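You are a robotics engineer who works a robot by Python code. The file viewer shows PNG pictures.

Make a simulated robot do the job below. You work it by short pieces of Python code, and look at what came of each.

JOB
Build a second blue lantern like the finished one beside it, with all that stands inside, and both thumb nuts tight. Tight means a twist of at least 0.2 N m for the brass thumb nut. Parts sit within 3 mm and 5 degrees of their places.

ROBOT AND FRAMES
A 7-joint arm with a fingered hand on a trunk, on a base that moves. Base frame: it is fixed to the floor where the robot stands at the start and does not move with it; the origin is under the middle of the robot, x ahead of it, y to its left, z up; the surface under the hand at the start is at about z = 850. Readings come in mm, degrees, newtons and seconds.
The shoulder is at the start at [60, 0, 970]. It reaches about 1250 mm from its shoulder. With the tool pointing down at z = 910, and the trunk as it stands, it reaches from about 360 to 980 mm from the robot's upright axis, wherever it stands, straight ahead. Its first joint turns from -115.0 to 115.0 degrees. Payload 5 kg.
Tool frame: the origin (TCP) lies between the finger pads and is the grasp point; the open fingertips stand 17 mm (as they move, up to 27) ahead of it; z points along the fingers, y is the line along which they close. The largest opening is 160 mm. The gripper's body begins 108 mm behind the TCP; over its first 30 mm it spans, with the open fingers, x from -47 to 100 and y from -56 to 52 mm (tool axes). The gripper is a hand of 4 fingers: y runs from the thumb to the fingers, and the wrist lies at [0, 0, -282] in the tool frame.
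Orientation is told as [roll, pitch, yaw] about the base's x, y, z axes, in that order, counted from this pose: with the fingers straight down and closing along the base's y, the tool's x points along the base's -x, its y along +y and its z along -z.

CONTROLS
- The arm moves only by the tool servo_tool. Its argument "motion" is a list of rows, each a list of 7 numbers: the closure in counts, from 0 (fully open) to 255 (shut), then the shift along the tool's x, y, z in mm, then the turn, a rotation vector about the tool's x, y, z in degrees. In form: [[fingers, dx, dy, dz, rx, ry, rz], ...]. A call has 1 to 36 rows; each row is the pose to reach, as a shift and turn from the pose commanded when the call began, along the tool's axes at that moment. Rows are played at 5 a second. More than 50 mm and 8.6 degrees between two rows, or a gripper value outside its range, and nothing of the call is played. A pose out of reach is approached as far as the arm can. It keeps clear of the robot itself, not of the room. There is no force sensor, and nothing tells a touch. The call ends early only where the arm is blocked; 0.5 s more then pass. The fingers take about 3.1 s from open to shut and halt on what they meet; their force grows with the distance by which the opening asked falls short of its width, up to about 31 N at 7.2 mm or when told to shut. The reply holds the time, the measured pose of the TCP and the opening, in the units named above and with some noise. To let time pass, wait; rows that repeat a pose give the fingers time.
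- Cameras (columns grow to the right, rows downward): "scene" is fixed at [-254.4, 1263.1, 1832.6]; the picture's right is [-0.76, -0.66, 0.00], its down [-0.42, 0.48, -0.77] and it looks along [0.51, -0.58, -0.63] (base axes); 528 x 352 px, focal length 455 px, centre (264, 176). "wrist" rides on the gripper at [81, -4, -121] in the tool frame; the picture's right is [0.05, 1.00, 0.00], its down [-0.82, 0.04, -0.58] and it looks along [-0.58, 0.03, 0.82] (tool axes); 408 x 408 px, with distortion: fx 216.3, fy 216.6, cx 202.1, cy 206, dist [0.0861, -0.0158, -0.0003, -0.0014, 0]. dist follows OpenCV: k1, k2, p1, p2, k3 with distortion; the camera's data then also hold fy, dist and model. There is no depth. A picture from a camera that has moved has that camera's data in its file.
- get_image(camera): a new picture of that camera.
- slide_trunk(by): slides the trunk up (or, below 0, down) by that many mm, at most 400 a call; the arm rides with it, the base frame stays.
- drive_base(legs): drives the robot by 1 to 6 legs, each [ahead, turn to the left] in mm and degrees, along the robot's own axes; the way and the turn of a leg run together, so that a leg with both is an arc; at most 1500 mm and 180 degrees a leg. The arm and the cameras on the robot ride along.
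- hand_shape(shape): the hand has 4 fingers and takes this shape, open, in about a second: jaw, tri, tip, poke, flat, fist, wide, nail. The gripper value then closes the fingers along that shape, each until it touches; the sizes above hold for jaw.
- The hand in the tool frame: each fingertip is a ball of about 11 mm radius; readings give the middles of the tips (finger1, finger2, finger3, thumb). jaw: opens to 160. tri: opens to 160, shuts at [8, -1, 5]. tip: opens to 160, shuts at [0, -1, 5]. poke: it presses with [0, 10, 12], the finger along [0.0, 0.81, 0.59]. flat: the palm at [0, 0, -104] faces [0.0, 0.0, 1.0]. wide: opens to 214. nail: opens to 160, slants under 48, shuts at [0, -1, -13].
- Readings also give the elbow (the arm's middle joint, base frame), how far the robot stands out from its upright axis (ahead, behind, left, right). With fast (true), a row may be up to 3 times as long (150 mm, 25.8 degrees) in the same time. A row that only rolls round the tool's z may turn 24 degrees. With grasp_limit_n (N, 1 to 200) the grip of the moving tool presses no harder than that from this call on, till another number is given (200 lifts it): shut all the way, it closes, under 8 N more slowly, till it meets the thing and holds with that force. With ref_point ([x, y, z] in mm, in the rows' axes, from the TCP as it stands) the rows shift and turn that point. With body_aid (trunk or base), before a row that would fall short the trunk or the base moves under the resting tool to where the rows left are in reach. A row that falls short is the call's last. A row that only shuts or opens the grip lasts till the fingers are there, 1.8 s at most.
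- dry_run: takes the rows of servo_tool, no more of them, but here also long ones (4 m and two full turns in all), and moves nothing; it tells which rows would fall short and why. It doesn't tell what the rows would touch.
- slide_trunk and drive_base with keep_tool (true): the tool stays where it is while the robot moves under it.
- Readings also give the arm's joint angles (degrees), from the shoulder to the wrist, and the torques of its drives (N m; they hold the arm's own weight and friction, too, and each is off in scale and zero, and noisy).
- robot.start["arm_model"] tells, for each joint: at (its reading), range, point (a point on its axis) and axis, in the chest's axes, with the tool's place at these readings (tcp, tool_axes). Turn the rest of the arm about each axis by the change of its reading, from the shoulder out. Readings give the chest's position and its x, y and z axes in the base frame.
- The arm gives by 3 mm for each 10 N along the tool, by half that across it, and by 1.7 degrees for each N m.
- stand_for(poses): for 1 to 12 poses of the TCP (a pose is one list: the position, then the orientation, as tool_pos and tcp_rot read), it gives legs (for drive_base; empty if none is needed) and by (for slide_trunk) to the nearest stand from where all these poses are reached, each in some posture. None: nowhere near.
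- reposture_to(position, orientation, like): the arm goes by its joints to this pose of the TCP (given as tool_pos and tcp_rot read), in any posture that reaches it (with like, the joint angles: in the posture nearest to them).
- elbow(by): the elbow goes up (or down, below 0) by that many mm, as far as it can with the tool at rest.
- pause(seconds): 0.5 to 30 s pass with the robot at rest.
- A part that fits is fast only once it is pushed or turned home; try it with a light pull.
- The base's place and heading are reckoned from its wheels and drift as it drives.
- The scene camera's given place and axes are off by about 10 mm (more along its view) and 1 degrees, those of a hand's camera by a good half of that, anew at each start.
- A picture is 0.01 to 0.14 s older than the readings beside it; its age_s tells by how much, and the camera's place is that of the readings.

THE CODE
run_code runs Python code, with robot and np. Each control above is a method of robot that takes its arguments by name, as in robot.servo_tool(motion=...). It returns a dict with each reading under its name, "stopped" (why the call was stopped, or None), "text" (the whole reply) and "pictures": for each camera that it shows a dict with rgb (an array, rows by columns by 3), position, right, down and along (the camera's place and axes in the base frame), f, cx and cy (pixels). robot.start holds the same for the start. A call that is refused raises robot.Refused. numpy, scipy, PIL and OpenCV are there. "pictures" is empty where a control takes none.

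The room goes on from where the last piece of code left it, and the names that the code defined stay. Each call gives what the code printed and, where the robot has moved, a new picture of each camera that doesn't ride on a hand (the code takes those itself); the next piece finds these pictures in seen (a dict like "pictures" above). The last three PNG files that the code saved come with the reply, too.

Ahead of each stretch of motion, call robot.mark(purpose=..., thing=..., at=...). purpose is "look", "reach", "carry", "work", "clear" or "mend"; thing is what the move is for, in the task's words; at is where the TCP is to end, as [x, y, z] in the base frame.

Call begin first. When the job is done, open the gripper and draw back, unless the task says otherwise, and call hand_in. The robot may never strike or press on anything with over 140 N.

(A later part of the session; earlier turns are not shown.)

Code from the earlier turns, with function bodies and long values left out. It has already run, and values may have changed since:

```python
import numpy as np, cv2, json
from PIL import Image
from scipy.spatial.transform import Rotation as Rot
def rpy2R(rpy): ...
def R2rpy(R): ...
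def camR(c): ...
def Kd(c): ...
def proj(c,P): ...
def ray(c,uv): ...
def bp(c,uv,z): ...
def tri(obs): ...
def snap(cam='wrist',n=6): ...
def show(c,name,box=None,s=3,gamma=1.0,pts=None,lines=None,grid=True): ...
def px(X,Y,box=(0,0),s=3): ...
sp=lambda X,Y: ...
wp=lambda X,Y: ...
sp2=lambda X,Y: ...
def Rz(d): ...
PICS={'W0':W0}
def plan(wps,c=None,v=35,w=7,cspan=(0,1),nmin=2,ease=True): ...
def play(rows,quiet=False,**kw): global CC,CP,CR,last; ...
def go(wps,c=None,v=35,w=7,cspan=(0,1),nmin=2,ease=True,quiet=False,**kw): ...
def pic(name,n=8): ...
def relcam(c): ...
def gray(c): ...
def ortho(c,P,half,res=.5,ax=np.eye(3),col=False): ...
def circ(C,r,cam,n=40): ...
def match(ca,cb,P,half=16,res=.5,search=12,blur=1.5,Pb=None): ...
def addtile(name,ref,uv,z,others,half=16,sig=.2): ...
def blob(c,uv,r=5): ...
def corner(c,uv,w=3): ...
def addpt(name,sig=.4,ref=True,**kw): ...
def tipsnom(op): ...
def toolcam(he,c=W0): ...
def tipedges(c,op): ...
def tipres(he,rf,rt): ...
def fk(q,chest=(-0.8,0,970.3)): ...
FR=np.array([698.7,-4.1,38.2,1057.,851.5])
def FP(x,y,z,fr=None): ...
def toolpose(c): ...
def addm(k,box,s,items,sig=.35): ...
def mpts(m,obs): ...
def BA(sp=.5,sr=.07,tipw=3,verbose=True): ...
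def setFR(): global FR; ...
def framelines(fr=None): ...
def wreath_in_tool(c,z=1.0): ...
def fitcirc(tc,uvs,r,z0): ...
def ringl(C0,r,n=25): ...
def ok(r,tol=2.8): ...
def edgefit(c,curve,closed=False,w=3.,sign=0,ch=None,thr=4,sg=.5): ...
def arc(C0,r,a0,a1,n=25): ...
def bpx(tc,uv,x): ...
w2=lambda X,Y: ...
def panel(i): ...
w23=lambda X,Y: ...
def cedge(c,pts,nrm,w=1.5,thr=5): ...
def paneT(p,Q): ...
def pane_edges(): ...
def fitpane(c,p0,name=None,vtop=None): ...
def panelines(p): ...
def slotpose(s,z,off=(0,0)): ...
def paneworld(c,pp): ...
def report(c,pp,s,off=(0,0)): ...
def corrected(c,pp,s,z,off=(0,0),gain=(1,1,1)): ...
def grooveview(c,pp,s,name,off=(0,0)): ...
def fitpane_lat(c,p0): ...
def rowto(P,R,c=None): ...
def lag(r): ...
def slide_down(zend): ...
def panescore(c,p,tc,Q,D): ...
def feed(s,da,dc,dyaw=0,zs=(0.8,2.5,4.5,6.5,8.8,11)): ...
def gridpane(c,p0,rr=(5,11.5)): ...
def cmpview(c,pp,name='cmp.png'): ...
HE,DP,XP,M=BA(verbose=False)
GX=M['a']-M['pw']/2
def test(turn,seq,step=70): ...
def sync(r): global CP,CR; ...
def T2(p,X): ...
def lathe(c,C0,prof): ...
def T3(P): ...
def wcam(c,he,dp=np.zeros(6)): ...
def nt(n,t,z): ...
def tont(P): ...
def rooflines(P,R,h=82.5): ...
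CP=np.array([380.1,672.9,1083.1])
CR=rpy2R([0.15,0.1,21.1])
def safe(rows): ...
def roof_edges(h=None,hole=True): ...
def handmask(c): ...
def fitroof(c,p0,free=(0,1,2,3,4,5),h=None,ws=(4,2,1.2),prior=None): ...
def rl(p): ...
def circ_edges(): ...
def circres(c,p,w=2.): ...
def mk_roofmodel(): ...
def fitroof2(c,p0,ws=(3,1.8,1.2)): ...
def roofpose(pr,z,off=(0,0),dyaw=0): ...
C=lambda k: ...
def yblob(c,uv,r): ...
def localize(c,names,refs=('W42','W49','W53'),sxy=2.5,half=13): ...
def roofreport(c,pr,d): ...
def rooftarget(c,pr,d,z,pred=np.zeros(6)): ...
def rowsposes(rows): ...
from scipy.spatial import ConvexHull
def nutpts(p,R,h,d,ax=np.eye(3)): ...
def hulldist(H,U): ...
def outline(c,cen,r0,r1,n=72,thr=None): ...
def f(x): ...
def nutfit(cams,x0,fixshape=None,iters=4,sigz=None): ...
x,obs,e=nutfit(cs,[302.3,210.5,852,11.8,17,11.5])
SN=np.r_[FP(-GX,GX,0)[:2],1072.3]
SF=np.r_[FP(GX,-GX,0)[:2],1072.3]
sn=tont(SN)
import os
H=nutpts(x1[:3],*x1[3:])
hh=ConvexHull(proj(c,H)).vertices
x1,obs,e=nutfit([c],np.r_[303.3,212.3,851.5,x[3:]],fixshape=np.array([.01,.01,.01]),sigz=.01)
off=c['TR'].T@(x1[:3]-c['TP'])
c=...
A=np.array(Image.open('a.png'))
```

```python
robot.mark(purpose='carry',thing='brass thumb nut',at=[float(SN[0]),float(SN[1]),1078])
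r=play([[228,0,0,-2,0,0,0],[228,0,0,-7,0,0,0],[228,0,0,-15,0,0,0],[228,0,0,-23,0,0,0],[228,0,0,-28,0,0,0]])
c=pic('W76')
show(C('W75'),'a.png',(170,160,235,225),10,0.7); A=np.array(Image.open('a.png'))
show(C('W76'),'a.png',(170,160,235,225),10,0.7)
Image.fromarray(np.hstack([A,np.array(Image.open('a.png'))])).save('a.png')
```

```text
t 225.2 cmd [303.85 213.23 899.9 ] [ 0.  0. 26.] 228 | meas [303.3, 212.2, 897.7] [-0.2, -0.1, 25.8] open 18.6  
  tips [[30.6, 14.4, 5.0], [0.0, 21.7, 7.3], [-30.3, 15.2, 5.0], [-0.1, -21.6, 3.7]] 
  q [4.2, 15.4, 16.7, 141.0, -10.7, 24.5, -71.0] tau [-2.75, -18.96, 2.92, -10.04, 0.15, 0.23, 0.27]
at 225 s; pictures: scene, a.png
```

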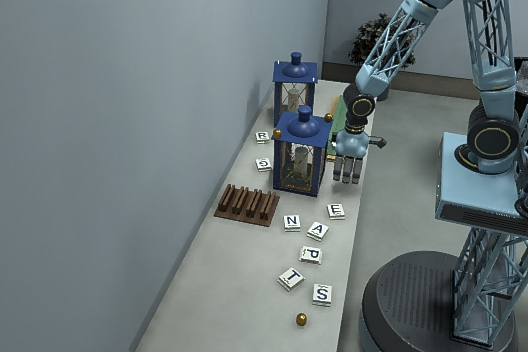

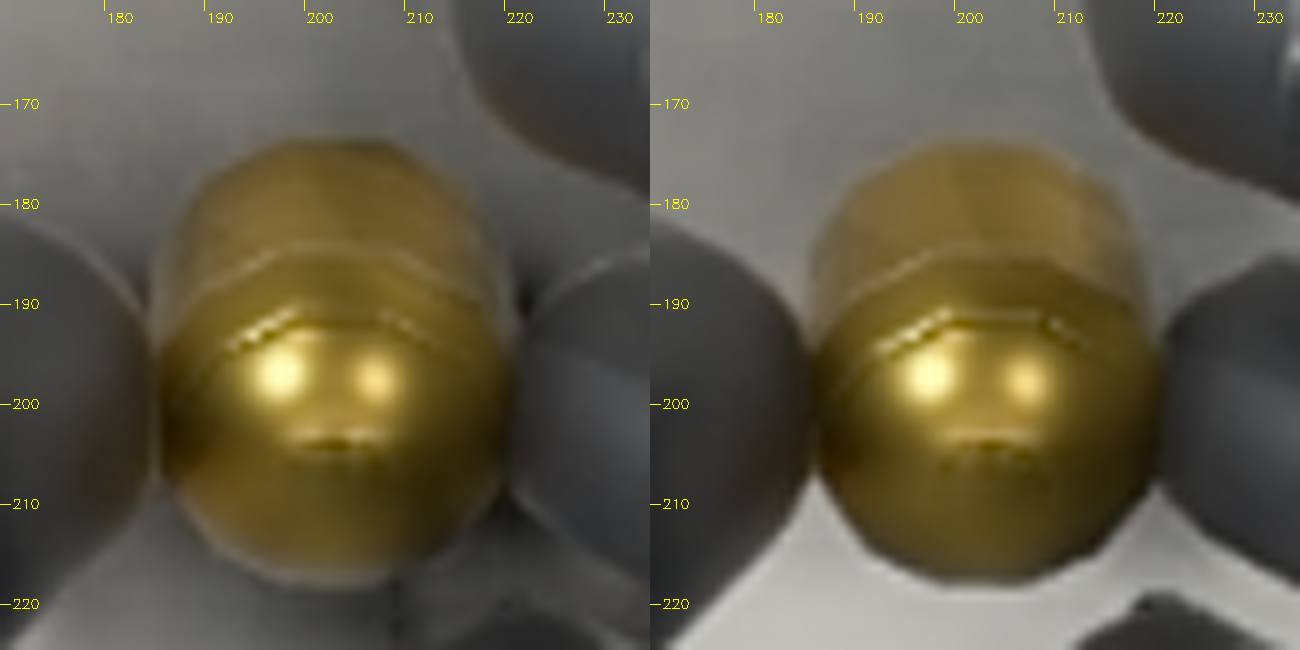

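```python
p0=tont(CP)
wps=[(nt(p0[0]-3,p0[1]-10,935),[0,0,26]),(nt(356,5,1005),[0,0,26]),(nt(385,-130,1100),[0,0,32]),(nt(480,-235,1126),[0,0,50]),(nt(sn[0],sn[1],1122),[0,0,58])]
rows=plan(wps,v=34)
if safe(rows):
    r=play(rows)
    c=pic('W77'); show(wcam(c,HE),'a.png',None,2.5,0.8,pts=[SN,SN-[0,0,12],SF]); show(wcam(c,HE),'b.png',(160,140,250,230),11,0.8,pts=[SN,SN-[0,0,12]])
```

```text
18 every row is in reach
t 229.3 cmd [ 605.96    8.89 1122.  ] [ 0. -0. 58.] 228.0 | meas [605.0, 10.0, 1121.4] [0.1, -0.1, 58.0] open 18.1  
  tips [[30.3, 17.2, 6.0], [0.0, 21.7, 7.3], [-30.0, 15.3, 6.0], [0.1, -22.8, 4.6]] 
  q [25.5, 18.5, 5.2, 98.1, -1.7, 63.6, -144.8] tau [-2.45, -29.49, 2.67, -16.48, 0.1, 0.31, 0.26]
at 229 s; pictures: scene, a.png, b.png
```

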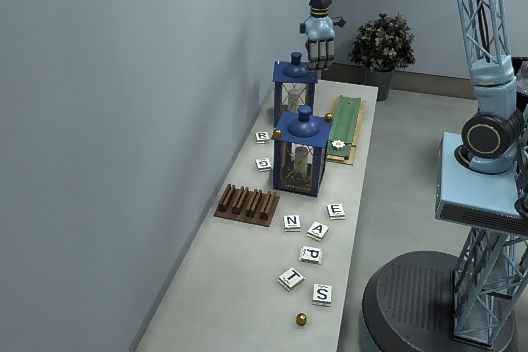

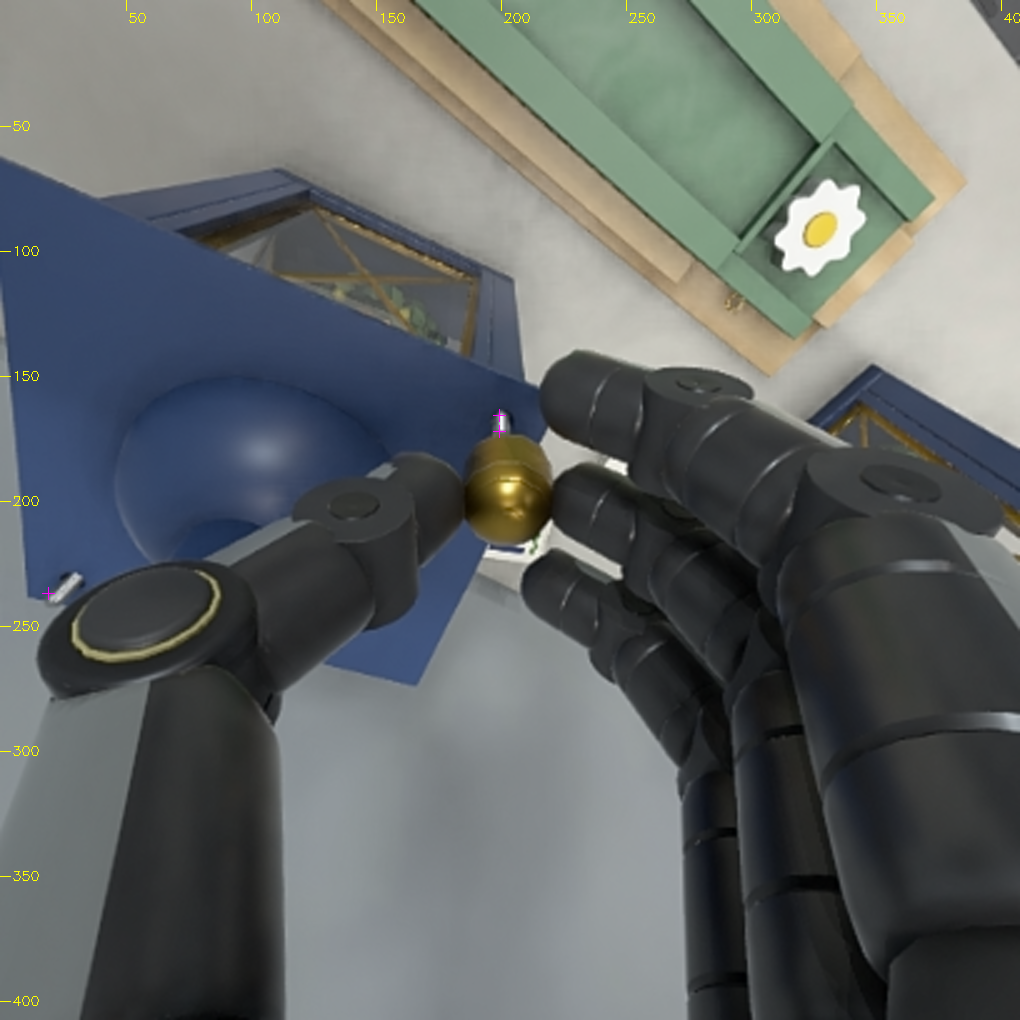

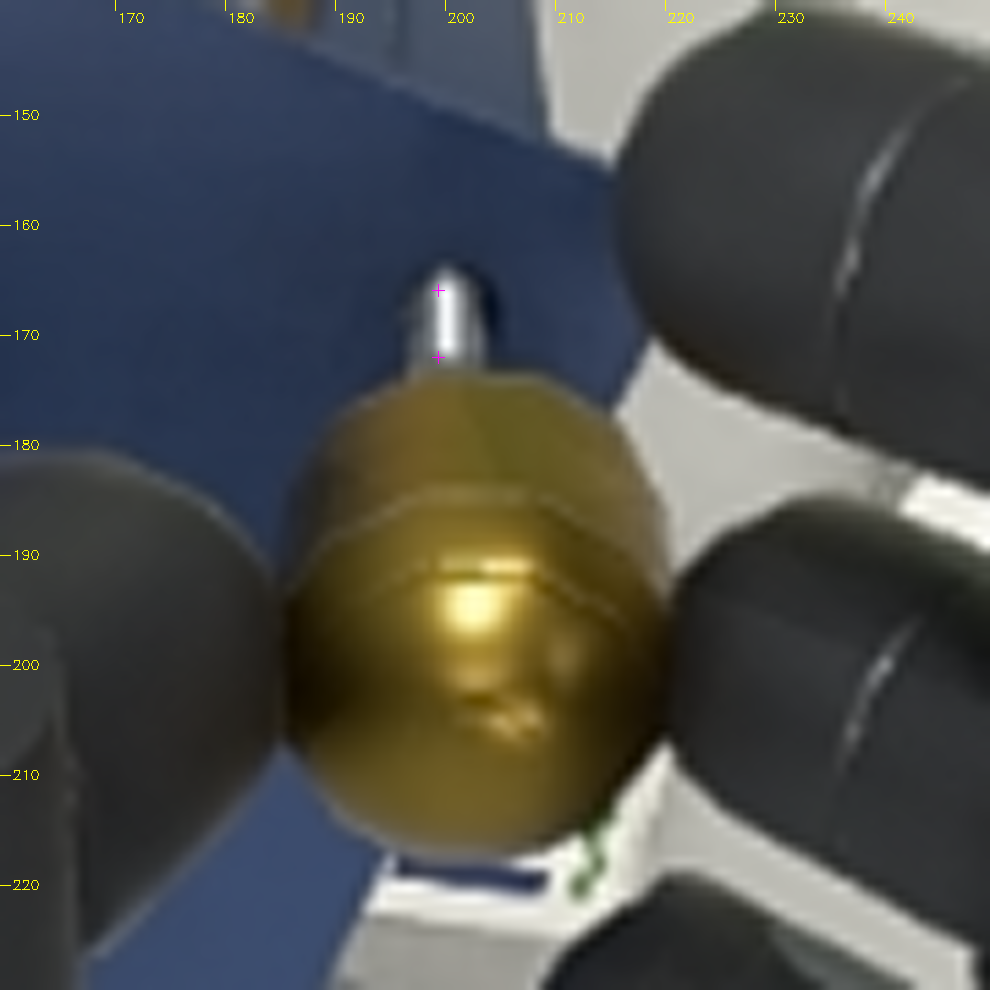

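```python
show(C('W77'),'a.png',(185,155,215,185),30,0.55)
show(C('W77'),'b.png',(10,220,45,250),25,0.55)
```

```text
at 229 s; pictures: a.png, b.png
```

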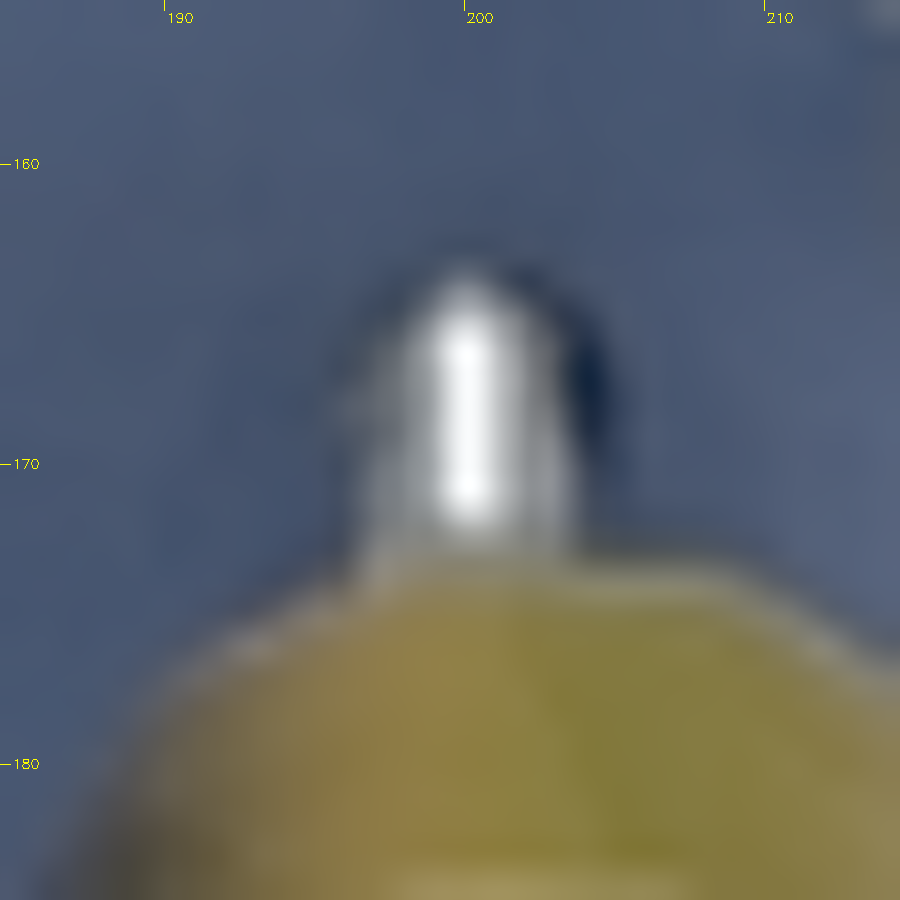

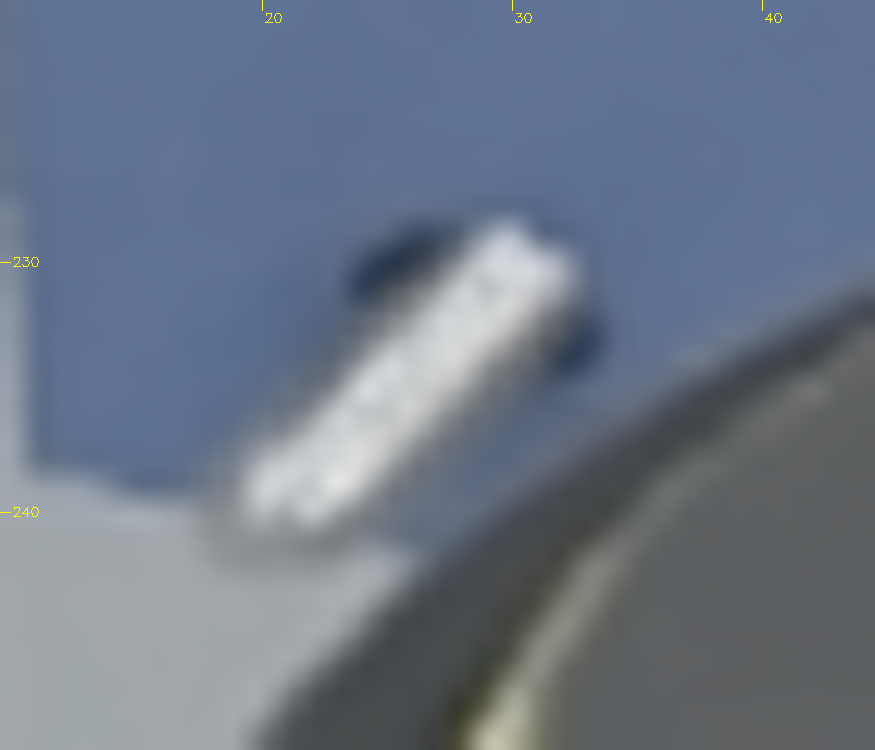

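```python
ROOFHIDE=0
def roofin(name,zr=1060.5,sdp=(4,4,2.5)):
    c=PICS[name]; cw=C(name); Rs=rpy2R([0,0,FR[2]])
    p0=np.r_[cw['TR'].T@(np.r_[FR[:2],zr]-cw['TP']),Rot.from_matrix(cw['TR'].T@Rs).as_rotvec(degrees=True)]
    p=fitroof(c,p0,prior=(p0,np.r_[sdp,.15,.15,.5]))
    Pw=cw['TP']+cw['TR']@p[:3]; print('  world',Pw,R2rpy(cw['TR']@Rot.from_rotvec(p[3:],degrees=True).as_matrix()))
    hs=[paneT(p,np.array([[s*GX,s*GX,0.]]))[0] for s in (1,-1)]
    print('  holes tool',hs,'world',[cw['TP']+cw['TR']@h for h in hs],'px',proj(toolcam(HE,c),hs))
    return p,hs
for n in ('W64','W65','W69','W77'): print(n); pr,hs=roofin(n)
tc=toolcam(HE,PICS['W77']); show(tc,'a.png',(0,40,280,300),4,0.7,lines=rl(pr))
# nut as a 12-gon
def nut12(p,rv,R=12.3,rings=((0,1),(15.5,1),(21.5,.8),(26.,.3))):
    a=np.radians(15+30*np.arange(13)); Rm=Rot.from_rotvec(rv,degrees=True).as_matrix()
    return [np.c_[R*k*np.cos(a),R*k*np.sin(a),np.full(13,-z)]@Rm.T+p for z,k in rings]
show(tc,'b.png',(178,165,228,222),18,0.7,lines=nut12(np.array([.6,1,19.9]),[0,0,0]))
```

```text
W64
roof [  0.08  -2.3  104.46   3.35  -0.03   1.88] sd [0.04 0.1  0.11 0.14 0.08 0.04] n [24, 16, 11, 15] rms px 0.17
  world [ 698.86   -3.99 1060.78] [-0.04  0.01 37.37]
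  holes tool [array([ 64.54,  66.42, 108.45]), array([-64.38, -71.02, 100.47])] world [array([ 605.38,    8.53, 1060.74]), array([ 792.33,  -16.51, 1060.81])] px [[279.55  75.17]
 [138.32 198.97]]
W65
roof [-82.85 -26.56 104.13   3.57  -0.08   1.98] sd [0.22 0.1  0.2  0.16 0.09 0.1 ] n [8, 8, 17, 15] rms px 0.31
  world [ 698.55   -2.22 1060.37] [-0.2  -0.08 37.39]
  holes tool [array([-18.51,  42.25, 108.45]), array([-147.19,  -95.38,   99.82])] world [array([ 605.07,   10.26, 1060.04]), array([ 792.03,  -14.7 , 1060.69])] px [[237.69 163.93]
 [127.49 248.43]]
W69
roof [-40.08 -83.35  57.53  -0.32  -0.35  20.5 ] sd [0.16 0.28 0.33 0.13 0.29 0.21] n [3, 17, 6, 7] rms px 0.25
  world [ 698.15   -3.01 1060.67] [ 0.14 -0.27 37.5 ]
  holes tool [array([-0.98,  2.46, 57.42]), array([ -79.19, -169.17,   57.63])] world [array([ 604.65,    9.29, 1060.52]), array([ 791.65,  -15.32, 1060.82])] px [[203.5  168.22]
 [ 29.53 231.2 ]]
W77
roof [-40.97 -85.46  58.72  -0.4   -0.22  20.67] sd [0.15 0.14 0.17 0.17 0.12 0.09] n [6, 15, 13, 7] rms px 0.22
  world [ 698.86   -1.32 1062.44] [ 0.48 -0.13 37.45]
  holes tool [array([-2.11,  0.46, 58.38]), array([ -79.83, -171.39,   59.06])] world [array([ 605.38,   11.07, 1062.85]), array([ 792.35,  -13.71, 1062.03])] px [[201.15 168.84]
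 [ 28.31 230.68]]
at 229 s; pictures: a.png, b.png
```

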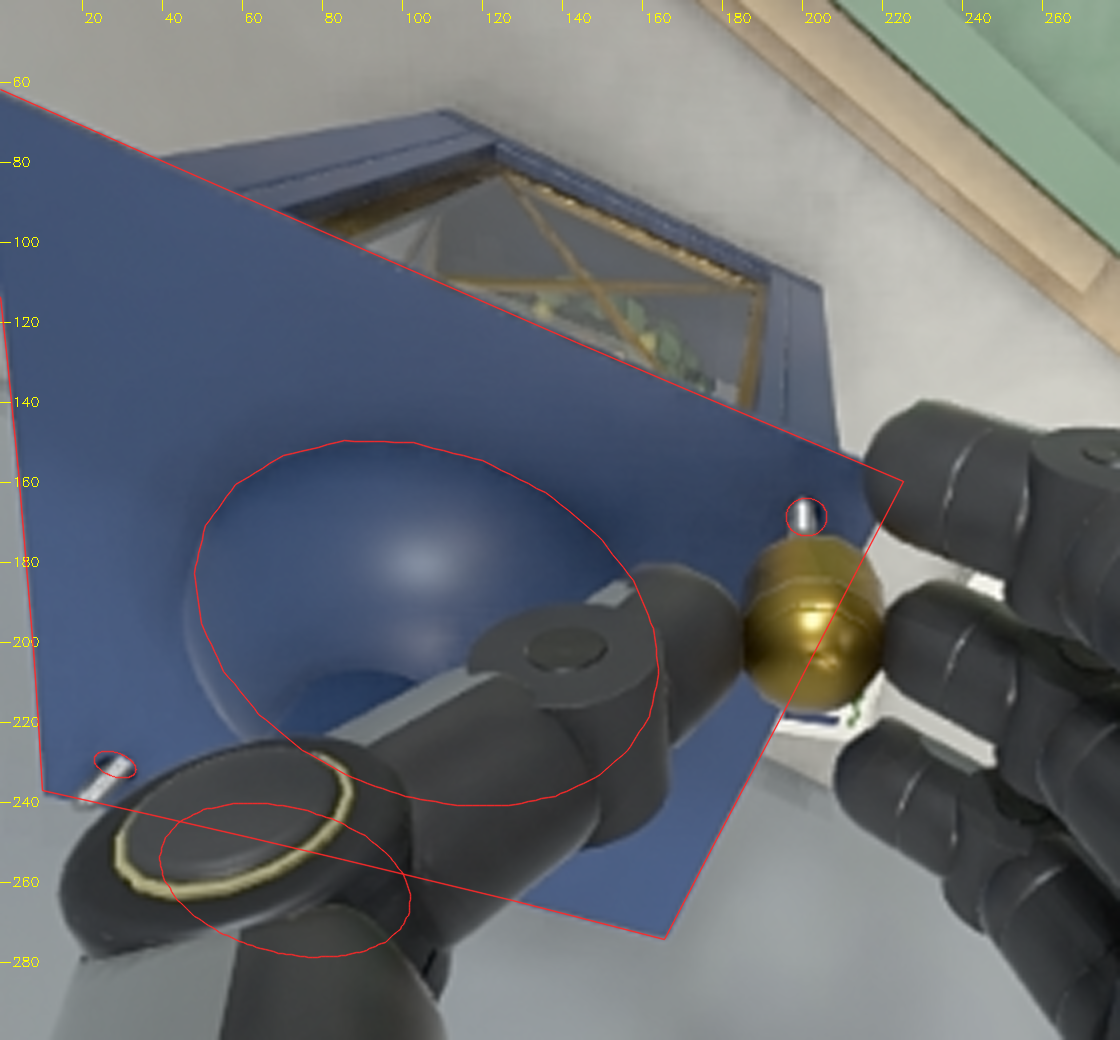

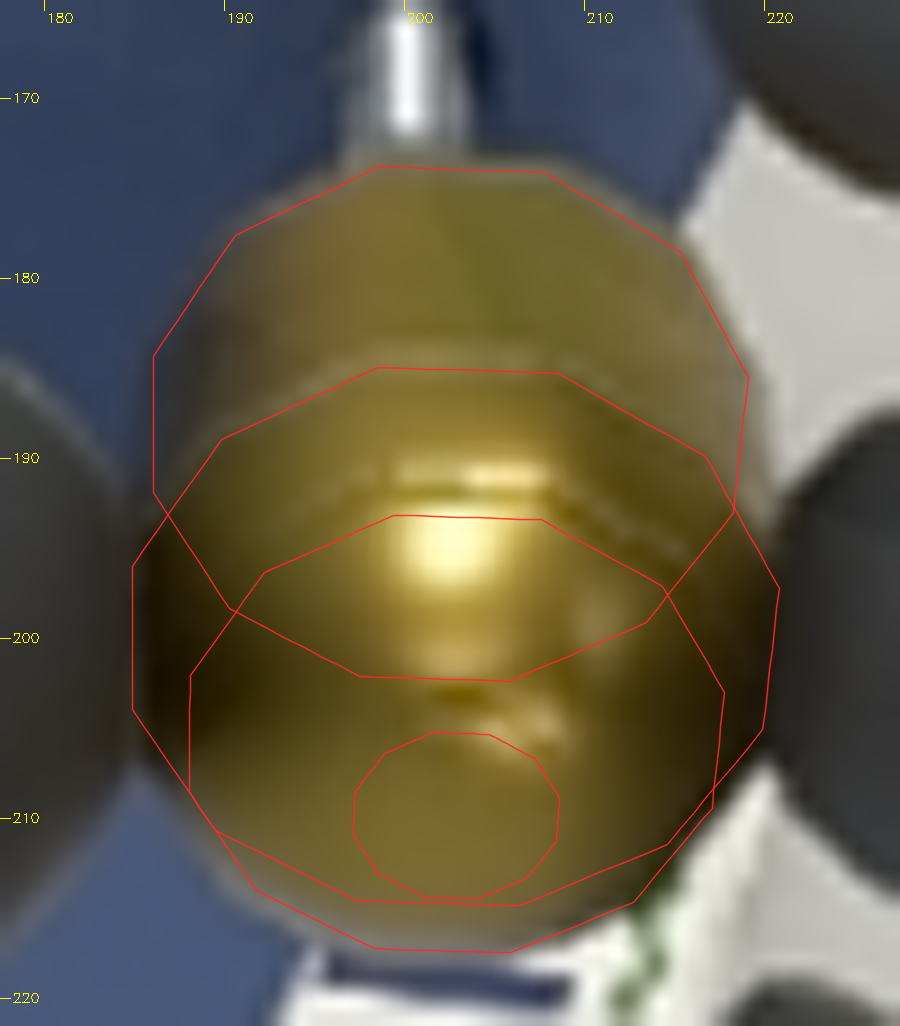

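```python
ims=[]
RP={}
for n in ('W64','W65','W69','W77'): RP[n]=roofin(n)[0]
def studl(p,s,dx=(0,0),top=12.,r=3):
    cx,cy=s*GX+dx[0],s*GX+dx[1]
    return [paneT(p,arc([cx,cy,-top],r,0,360)),paneT(p,arc([s*GX,s*GX,0],4.5,0,360))]
for n,s_ in (('W64',1),('W65',1),('W69',-1),('W77',-1),('W77',1),('W65',-1)):
    tc=toolcam(HE,PICS[n]); L=studl(RP[n],s_); q=proj(tc,np.vstack(L)).mean(0).astype(int)
    box=(q[0]-12,q[1]-12,q[0]+12,q[1]+12)
    show(tc,'a.png',box,18,0.6,lines=L); ims.append(np.array(Image.open('a.png')))
Image.fromarray(np.vstack([np.hstack(ims[:3]),np.hstack(ims[3:])])).save('a.png')
```

```text
roof [  0.08  -2.3  104.46   3.35  -0.03   1.88] sd [0.04 0.1  0.11 0.14 0.08 0.04] n [24, 16, 11, 15] rms px 0.17
  world [ 698.86   -3.99 1060.78] [-0.04  0.01 37.37]
  holes tool [array([ 64.54,  66.42, 108.45]), array([-64.38, -71.02, 100.47])] world [array([ 605.38,    8.53, 1060.74]), array([ 792.33,  -16.51, 1060.81])] px [[279.55  75.17]
 [138.32 198.97]]
roof [-82.85 -26.56 104.13   3.57  -0.08   1.98] sd [0.22 0.1  0.2  0.16 0.09 0.1 ] n [8, 8, 17, 15] rms px 0.31
  world [ 698.55   -2.22 1060.37] [-0.2  -0.08 37.39]
  holes tool [array([-18.51,  42.25, 108.45]), array([-147.19,  -95.38,   99.82])] world [array([ 605.07,   10.26, 1060.04]), array([ 792.03,  -14.7 , 1060.69])] px [[237.69 163.93]
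 [127.49 248.43]]
roof [-40.08 -83.35  57.53  -0.32  -0.35  20.5 ] sd [0.16 0.28 0.33 0.13 0.29 0.21] n [3, 17, 6, 7] rms px 0.25
  world [ 698.15   -3.01 1060.67] [ 0.14 -0.27 37.5 ]
  holes tool [array([-0.98,  2.46, 57.42]), array([ -79.19, -169.17,   57.63])] world [array([ 604.65,    9.29, 1060.52]), array([ 791.65,  -15.32, 1060.82])] px [[203.5  168.22]
 [ 29.53 231.2 ]]
roof [-40.97 -85.46  58.72  -0.4   -0.22  20.67] sd [0.15 0.14 0.17 0.17 0.12 0.09] n [6, 15, 13, 7] rms px 0.22
  world [ 698.86   -1.32 1062.44] [ 0.48 -0.13 37.45]
  holes tool [array([-2.11,  0.46, 58.38]), array([ -79.83, -171.39,   59.06])] world [array([ 605.38,   11.07, 1062.85]), array([ 792.35,  -13.71, 1062.03])] px [[201.15 168.84]
 [ 28.31 230.68]]
at 229 s; pictures: a.png
```

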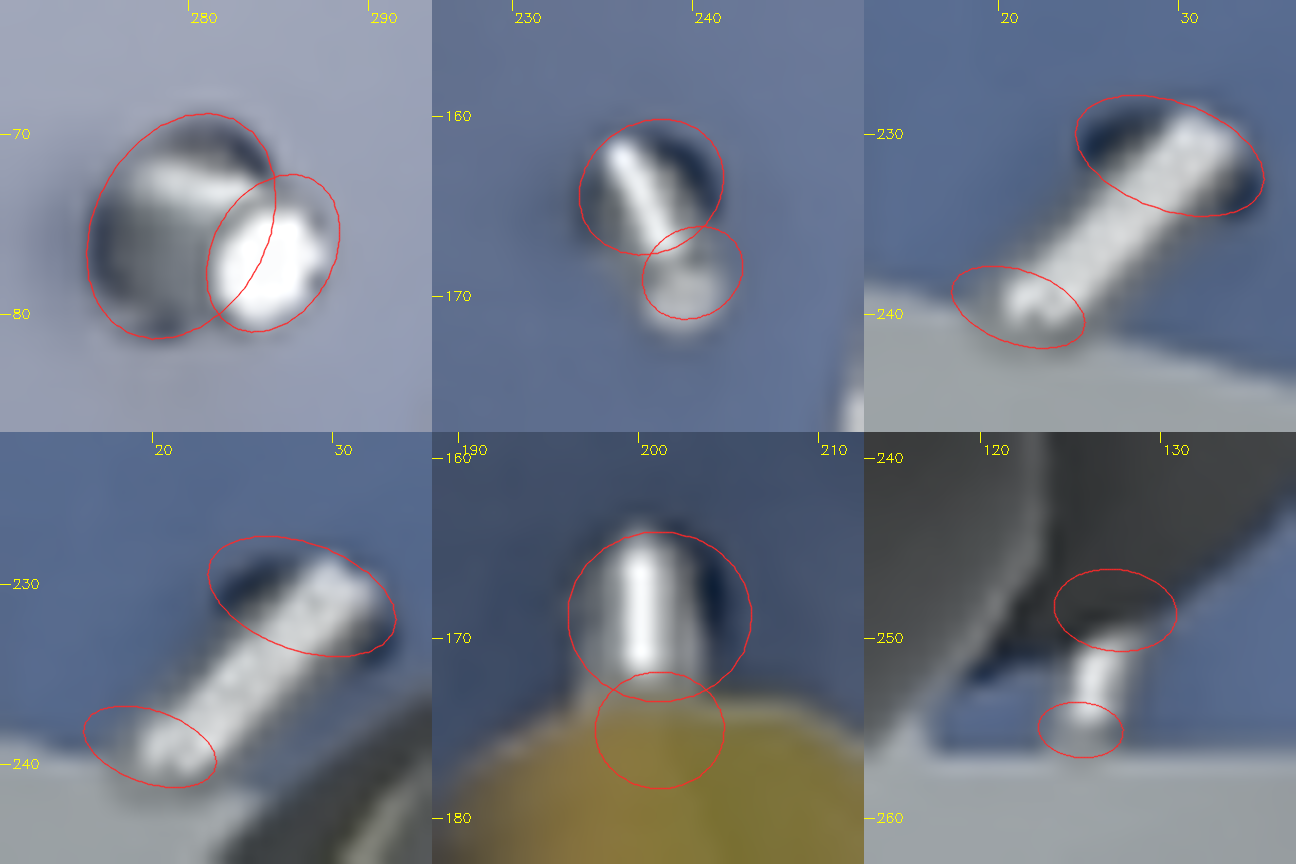

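```python
tc=toolcam(HE,PICS['W77'])
for z in (58.4,59.5,60.5): print(bp(tc,np.array([[200.3,168.1]]),z),bp(tc,np.array([[28.3,231.5]]),z+.5),bp(tc,np.array([[200.1,171]]),z-5))
NIN=np.array([0.9,0.9,19.9])
d=np.array([-2.7-NIN[0],-0.4-NIN[1],24.0])
robot.mark(purpose='carry',thing='brass thumb nut',at=[float(SN[0]),float(SN[1]),1086])
rows=[[228,d[0]*a,d[1]*a,d[2]*b,0,0,0] for a,b in ((.4,.15),(.85,.45),(1,.75),(1,.93),(1,1))]
if safe(rows):
    r=play(rows); c=pic('W78'); RP['W78'],hs=roofin('W78')
    tc=toolcam(HE,c); show(tc,'a.png',(0,20,280,300),4,0.7,lines=rl(RP['W78'])+nut12(NIN,[0,0,0])[:2])
```

```text
[-1.45 -0.31 58.4 ] [ -80.79 -171.67   58.9 ] [-1.78 -0.48 53.4 ]
[-1.97 -0.28 59.5 ] [ -81.81 -172.72   60.  ] [-2.32 -0.46 54.5 ]
[-2.44 -0.26 60.5 ] [ -82.74 -173.68   61.  ] [-2.81 -0.44 55.5 ]
5 every row is in reach
t 230.6 cmd [ 608.97   11.25 1098.  ] [ 0. -0. 58.] 228 | meas [609.5, 9.7, 1096.9] [0.2, -0.1, 57.9] open 18.1  
  tips [[30.3, 17.2, 6.0], [0.0, 21.7, 7.3], [-30.0, 15.3, 6.0], [0.1, -22.8, 4.6]] 
  q [25.4, 19.9, 5.2, 99.2, -1.9, 60.9, -144.5] tau [-2.79, -29.48, 2.6, -16.05, 0.03, 0.18, 0.21]
roof [-35.29 -82.5   36.6    0.14  -0.05  21.07] sd [0.43 0.13 0.61 0.12 0.23 0.13] n [6, 0, 15, 9] rms px 0.24
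  world [ 697.54   -2.95 1060.73] [ 0.05 -0.15 37.  ]
  holes tool [array([ 2.96,  3.7 , 36.83]), array([ -73.55, -168.69,   36.37])] world [array([ 604.15,   10.18, 1060.61]), array([ 790.92,  -16.08, 1060.84])] px [[205.73 175.13]
 [ 11.92 242.38]]
at 231 s; pictures: scene, a.png
```

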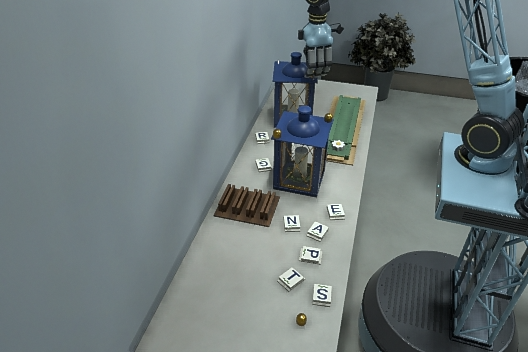

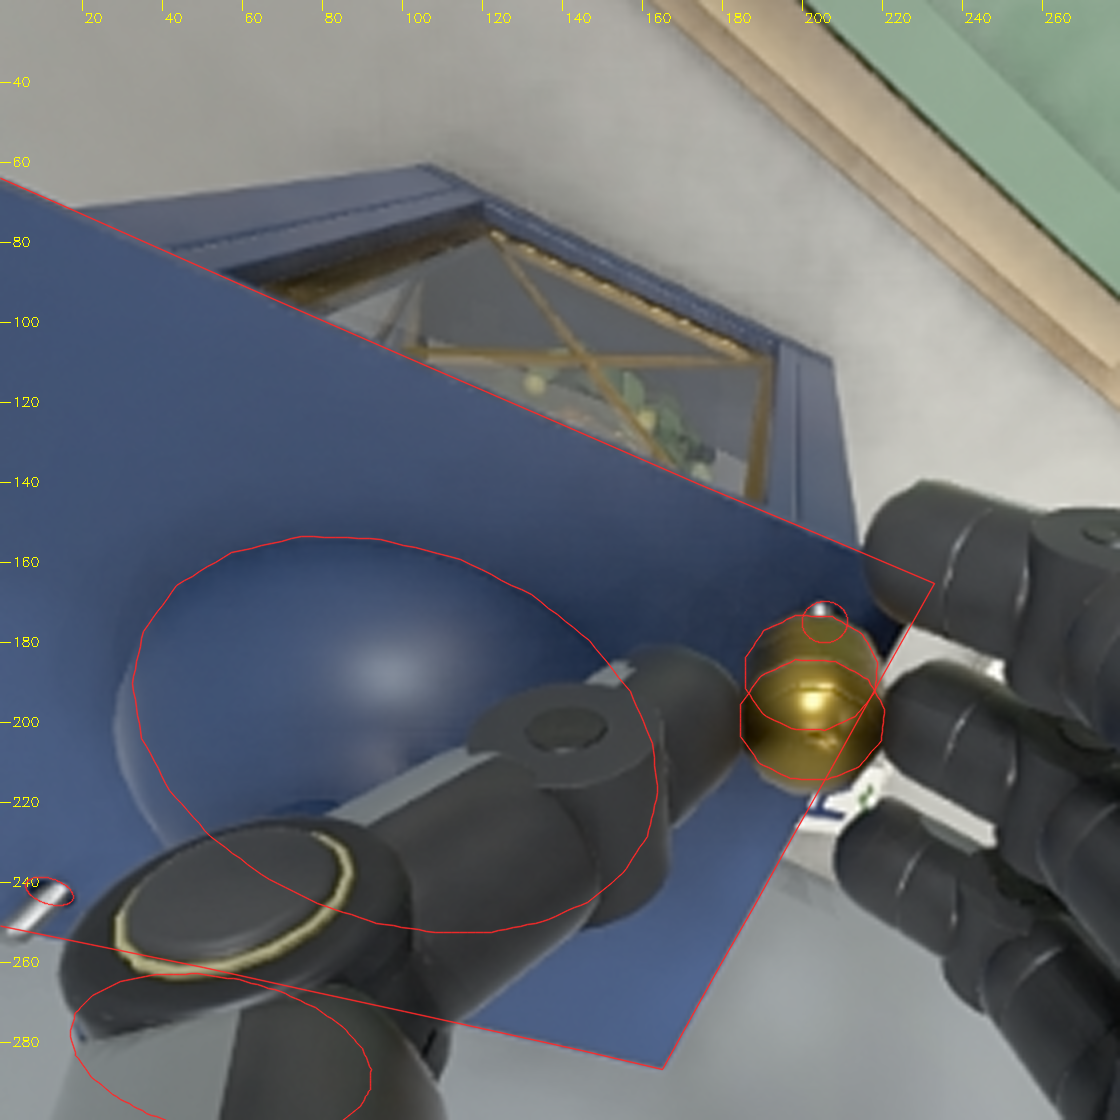

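```python
tc=toolcam(HE,PICS['W78']); show(tc,'a.png',(180,160,226,200),22,0.55,lines=[rl(RP['W78'])[1]]+nut12(NIN,[0,0,0])[:1])
im=PICS['W78']['rgb'].mean(2); print(np.round(im[167:176,198:212]).astype(int))
im=PICS['W77']['rgb'].mean(2); print(np.round(im[161:170,194:208]).astype(int))
print(C('W78')['TP'],C('W77')['TP'],R2rpy(C('W78')['TR']),R2rpy(C('W77')['TR']))
```

```text
[[ 30  29  29  28  28  26  26  27  27  27  27  27  27  28]
 [ 30  29  28  26  27  24  24  25  26  26  26  27  27  27]
 [ 28  29  26  26  26  23  23  22  25  28  28  26  27  27]
 [ 29  28  23  24  24  31  60  55  21  22  26  24  25  25]
 [ 26  25  21  23  36  81 166 153  59  34  20  20  25  27]
 [ 25  24  23  27  39  98 203 198  84  53  18  10  23  28]
 [ 35  38  41  44  50  97 191 194  90  60  27  10  12  24]
 [ 47  48  52  54  47  51  62  64  52  56  54  43  25  21]
 [ 43  45  47  50  47  46  45  45  46  46  47  51  52  45]]
[[ 40  40  40  40  39  38  38  37  38  38  38  39  40  40]
 [ 40  40  40  39  39  38  37  36  37  36  37  39  39  40]
 [ 40  39  39  38  37  35  36  34  35  35  38  39  40  41]
 [ 38  37  38  34  31  45  74  46  24  30  36  39  40  41]
 [ 36  36  35  30  37  81 144 101  53  23  25  38  40  40]
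 [ 36  36  33  37  59 132 241 154  73  37  16  33  40  40]
 [ 36  35  32  44  70 126 246 169  87  37  10  26  39  39]
 [ 34  34  41  50  69 122 245 169  86  49  12  23  38  39]
 [ 36  36  37  46  68 129 245 172  91  68  17  26  40  40]]
[ 608.89   10.61 1097.45] [ 604.69    9.   1121.23] [ 0.14 -0.13 58.07] [ 0.05 -0.01 58.11]
at 231 s; pictures: a.png
```

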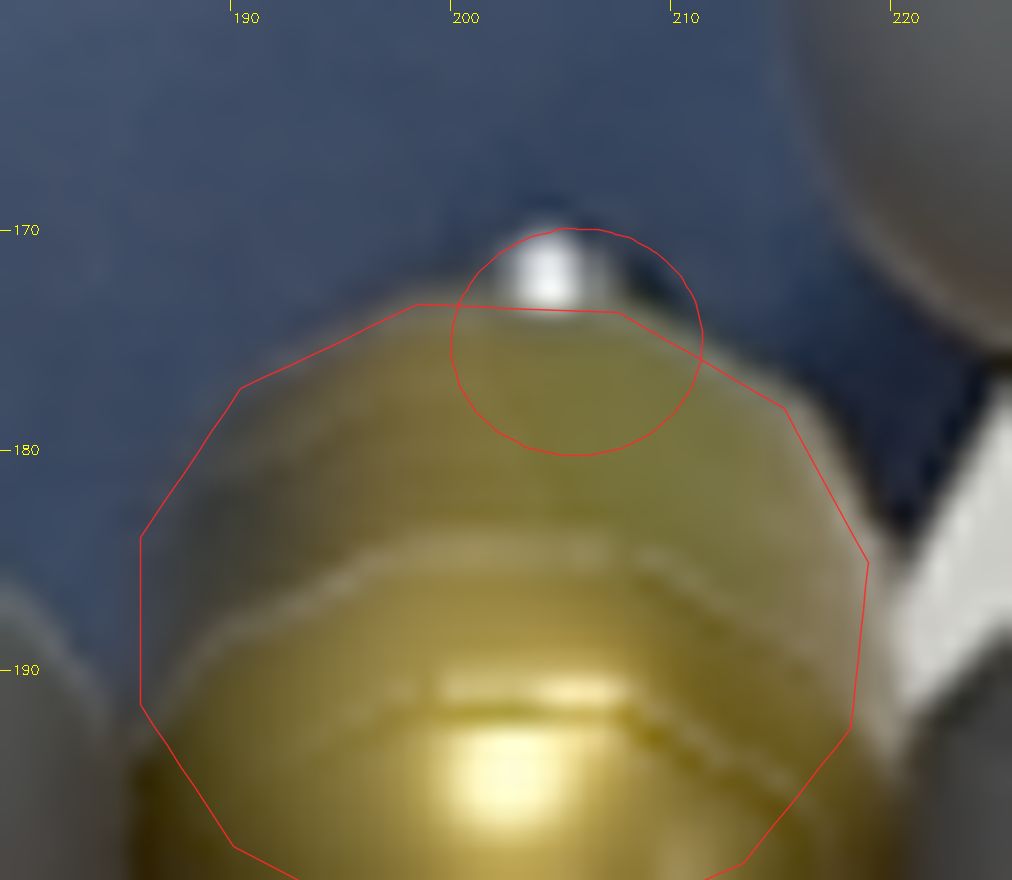

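```python
for z in (35.8,36.8): print('W78 hole edge',bp(tc,np.array([[204.5,170.1]]),z))
for z in (58.8,59.8): print('W77 hole edge',bp(tc,np.array([[200.1,164.1]]),z))
print('nut',bp(tc,np.array([[202.7,173.3]]),19.9),bp(tc,np.array([[185.5,188],[219.8,189]]),19.9),bp(tc,np.array([[184.6,199],[220.4,200]]),5))
```

```text
W78 hole edge [ 7.72  2.47 35.8 ]
W78 hole edge [ 7.24  2.52 36.8 ]
W77 hole edge [ 2.11 -0.62 58.8 ]
W77 hole edge [ 1.65 -0.6  59.8 ]
nut [12.94  0.65 19.9 ] [[  0.69 -11.26  19.9 ]
 [  0.85  13.69  19.9 ]] [[  1.   -11.08   5.  ]
 [  1.13  12.93   5.  ]]
at 231 s; pictures: none, as the robot has not moved
```

```python
r=play([[228,0.9,0.8,1.0,0,0,0],[228,1.1,1.0,2.4,0,0,0]])
c=pic('W79'); RP['W79'],hs=roofin('W79',sdp=(4,4,.7)); roofin('W78',sdp=(4,4,.7))
print(C('W79')['TP'])
tc=toolcam(HE,c); show(tc,'a.png',(180,160,226,200),22,0.55,lines=[rl(RP['W79'])[1]]+nut12(NIN,[0,0,0])[:1])
```

```text
t 231.3 cmd [ 607.54   10.85 1095.6 ] [ 0. -0. 58.] 228 | meas [606.8, 10.9, 1095.2] [0.2, 0.0, 58.2] open 18.1  
  tips [[30.3, 17.2, 6.0], [0.0, 21.7, 7.3], [-30.0, 15.3, 6.0], [0.1, -22.8, 4.6]] 
  q [25.4, 19.9, 5.2, 99.5, -1.9, 60.7, -144.5] tau [-2.79, -29.69, 2.08, -16.57, 0.06, 0.2, 0.28]
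roof [-36.64 -83.54  34.62   0.14  -0.    21.03] sd [0.29 0.16 0.36 0.12 0.14 0.15] n [4, 0, 16, 10] rms px 0.32
  world [ 698.12   -2.47 1060.18] [ 0.01 -0.04 37.09]
  holes tool [array([ 1.66,  2.63, 34.81]), array([ -74.95, -169.72,   34.43])] world [array([ 604.72,   10.5 , 1060.14]), array([ 791.53,  -15.45, 1060.22])] px [[204.33 177.79]
 [  9.79 245.02]]
roof [-35.34 -82.47  36.72   0.13  -0.1   21.09] sd [0.37 0.13 0.52 0.12 0.21 0.13] n [6, 0, 15, 9] rms px 0.24
  world [ 697.54   -2.9  1060.6 ] [ 0.07 -0.2  36.97]
  holes tool [array([ 2.88,  3.74, 36.99]), array([ -73.56, -168.69,   36.45])] world [array([ 604.16,   10.27, 1060.45]), array([ 790.92,  -16.07, 1060.76])] px [[205.76 175.13]
 [ 12.   242.32]]
[ 607.87   10.45 1094.94]
at 231 s; pictures: scene, a.png
```

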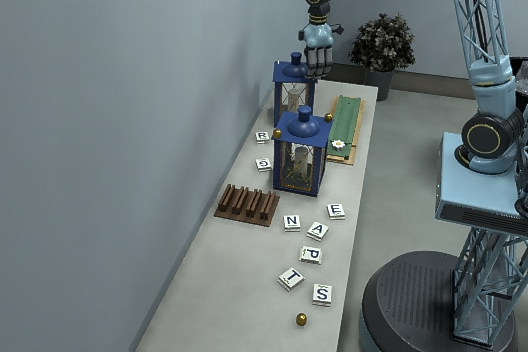

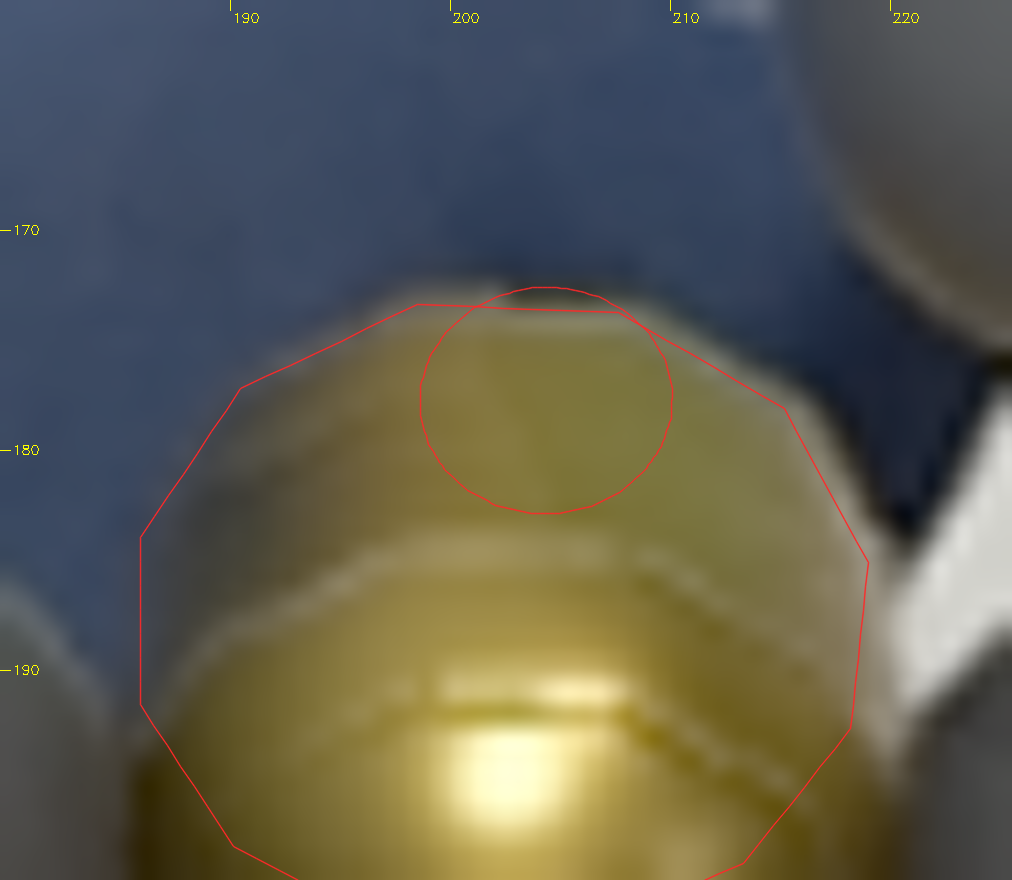

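```python
def st(name,n=10):
    c=pic(name,n); cw=C(name); print('  ',name,'TP',cw['TP'],'err tool',CR.T@(cw['TP']-CP),'rot',R2rpy(cw['TR'])); return cw
k=80
for step in ([[228,.15,.15,2,0,0,0],[228,.25,.25,4,0,0,0],[228,.25,.25,5,0,0,0]],[[228,0,0,2.2,0,0,0]],[[228,0,0,2.2,0,0,0]],[[228,0,0,2.2,0,0,0]]):
    r=play(step); cw=st('W%d'%k); k+=1
    if cw['TP'][2]-CP[2]>0.5: break
tc=toolcam(HE,PICS['W%d'%(k-1)]); show(tc,'a.png',(165,150,245,230),12,0.6,lines=nut12(NIN,[0,0,0])[:2])
```

```text
t 232.2 cmd [ 607.19   10.77 1090.6 ] [ 0. -0. 58.] 228 | meas [607.9, 9.3, 1089.9] [0.2, -0.1, 58.1] open 18.1  
  tips [[30.3, 17.2, 6.0], [0.0, 21.7, 7.3], [-30.0, 15.3, 6.0], [0.1, -22.8, 4.6]] 
  q [25.4, 20.0, 5.2, 100.1, -1.9, 60.0, -144.5] tau [-2.88, -28.47, 2.72, -16.4, 0.1, 0.17, 0.16]
   W80 TP [ 607.14    9.75 1090.41] err tool [ 0.89 -0.5   0.19] rot [ 0.1  -0.12 58.05]
t 232.7 cmd [ 607.19   10.77 1088.4 ] [ 0. -0. 58.] 228 | meas [607.2, 11.0, 1088.9] [0.1, -0.1, 58.1] open 18.1  
  tips [[30.3, 17.2, 6.0], [0.0, 21.7, 7.3], [-30.0, 15.3, 6.0], [0.1, -22.8, 4.6]] 
  q [25.5, 20.1, 5.2, 100.1, -1.9, 59.8, -144.5] tau [-2.74, -29.23, 2.32, -16.01, 0.03, 0.18, 0.19]
   W81 TP [ 606.57   10.12 1088.68] err tool [ 0.88  0.18 -0.28] rot [ 0.05 -0.06 58.14]
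t 233.2 cmd [ 607.19   10.77 1086.2 ] [ 0. -0. 58.] 228 | meas [607.9, 11.0, 1085.0] [0.1, -0.1, 58.0] open 17.9  
  tips [[30.3, 17.2, 6.0], [0.0, 21.7, 7.3], [-30.0, 15.3, 6.0], [0.1, -22.8, 4.6]] 
  q [25.5, 20.3, 5.2, 100.4, -1.9, 59.4, -144.5] tau [-2.79, -30.69, 3.03, -16.27, 0.33, 0.04, 0.08]
   W82 TP [ 607.09   10.05 1084.96] err tool [ 0.67 -0.29  1.24] rot [ 0.09  0.02 58.05]
t 233.8 cmd [ 607.19   10.77 1084.  ] [ 0. -0. 58.] 228 | meas [607.8, 10.9, 1084.6] [-0.1, -0.2, 58.2] open 17.9  
  tips [[30.3, 17.2, 6.0], [0.0, 21.7, 7.3], [-30.0, 15.3, 6.0], [0.1, -22.8, 4.6]] 
  q [25.5, 20.3, 5.2, 100.4, -1.9, 59.3, -144.5] tau [-2.37, -28.07, 2.71, -15.2, 0.25, 0.13, 0.1]
   W83 TP [ 607.02    9.98 1084.13] err tool [ 0.76 -0.27 -0.13] rot [-0.01 -0.04 58.13]
at 234 s; pictures: scene, a.png
```

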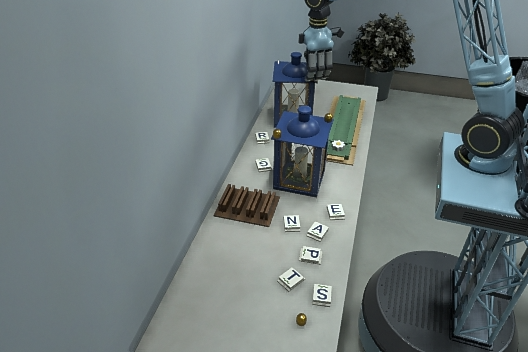

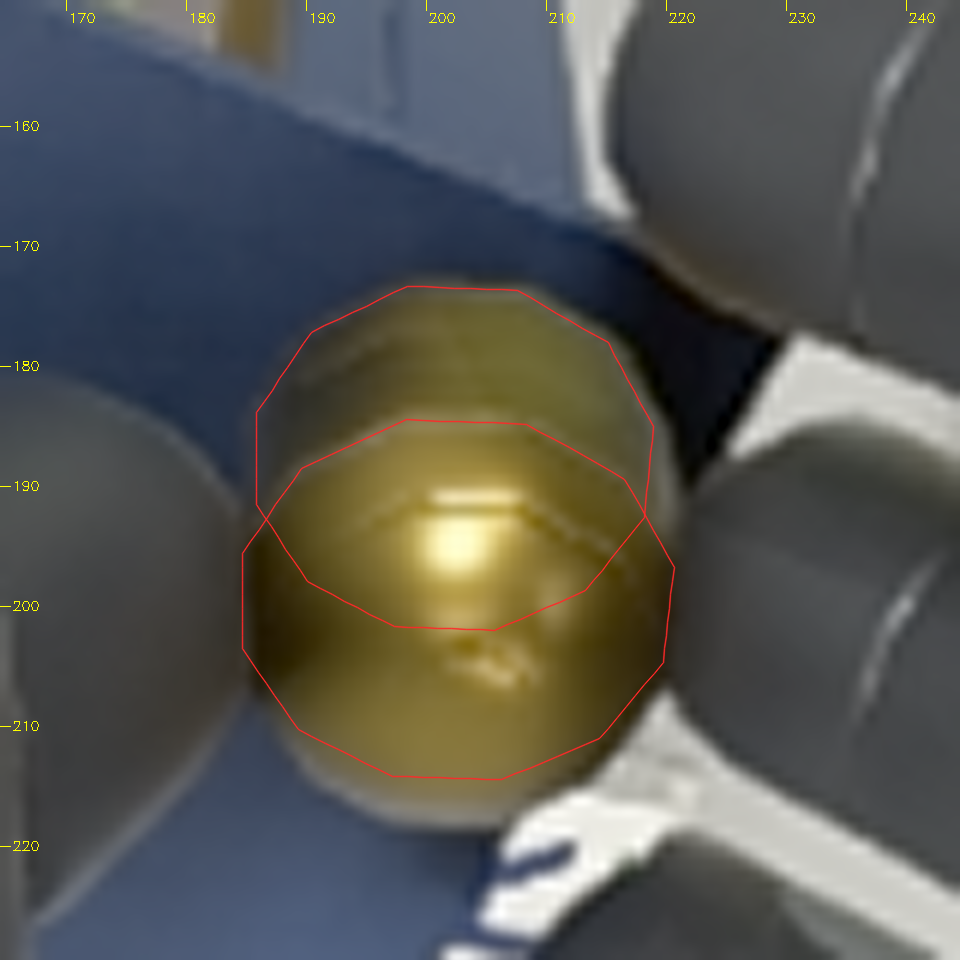

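```python
REF=np.array([0.8,1.2,0.])
def twist(angs,dzs,cs,ref=None,shift=(0,0),**kw):
    ref=REF if ref is None else ref; rows=[]
    for a,dz,c_ in zip(angs,dzs,cs):
        s=ref-Rot.from_rotvec([0,0,a],degrees=True).as_matrix()@ref
        rows.append([float(c_),float(s[0]+shift[0]),float(s[1]+shift[1]),float(dz),0.,0.,float(a)])
    return rows
robot.mark(purpose='work',thing='brass thumb nut',at=[float(SN[0]),float(SN[1]),1081])
angs=[0,4,12,22,33,44,55,66,74,78]; dz=[1.2]+[1.5+a/360*1.2 for a in angs[1:]]
rows=twist(angs,dz,[255]*len(angs))
if safe(rows):
    r=play(rows); cw=st('W84')
    tc=toolcam(HE,PICS['W84']); show(tc,'a.png',None,2.5,0.7); show(tc,'b.png',(165,150,245,230),12,0.6,lines=nut12(NIN,[0,0,0])[:2])
```

```text
10 every row is in reach
t 236.1 cmd [ 606.09    9.33 1082.24] [  0.   0. -20.] 255.0 | meas [604.5, 7.9, 1083.1] [0.2, -0.4, -19.8] open 15.5  
  tips [[29.9, 8.9, 2.8], [-0.1, 22.6, 6.6], [-30.5, 9.3, 2.8], [0.5, -19.9, 3.4]] 
  q [14.8, 20.2, -8.3, 100.9, 3.3, 58.8, -71.4] tau [-4.27, -27.62, 2.1, -15.68, 0.79, -0.47, 0.28]
   W84 TP [ 604.95    7.66 1082.93] err tool [ 0.51 -1.96 -0.69] rot [  0.17  -0.28 -19.77]
at 236 s; pictures: scene, a.png, b.png
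```

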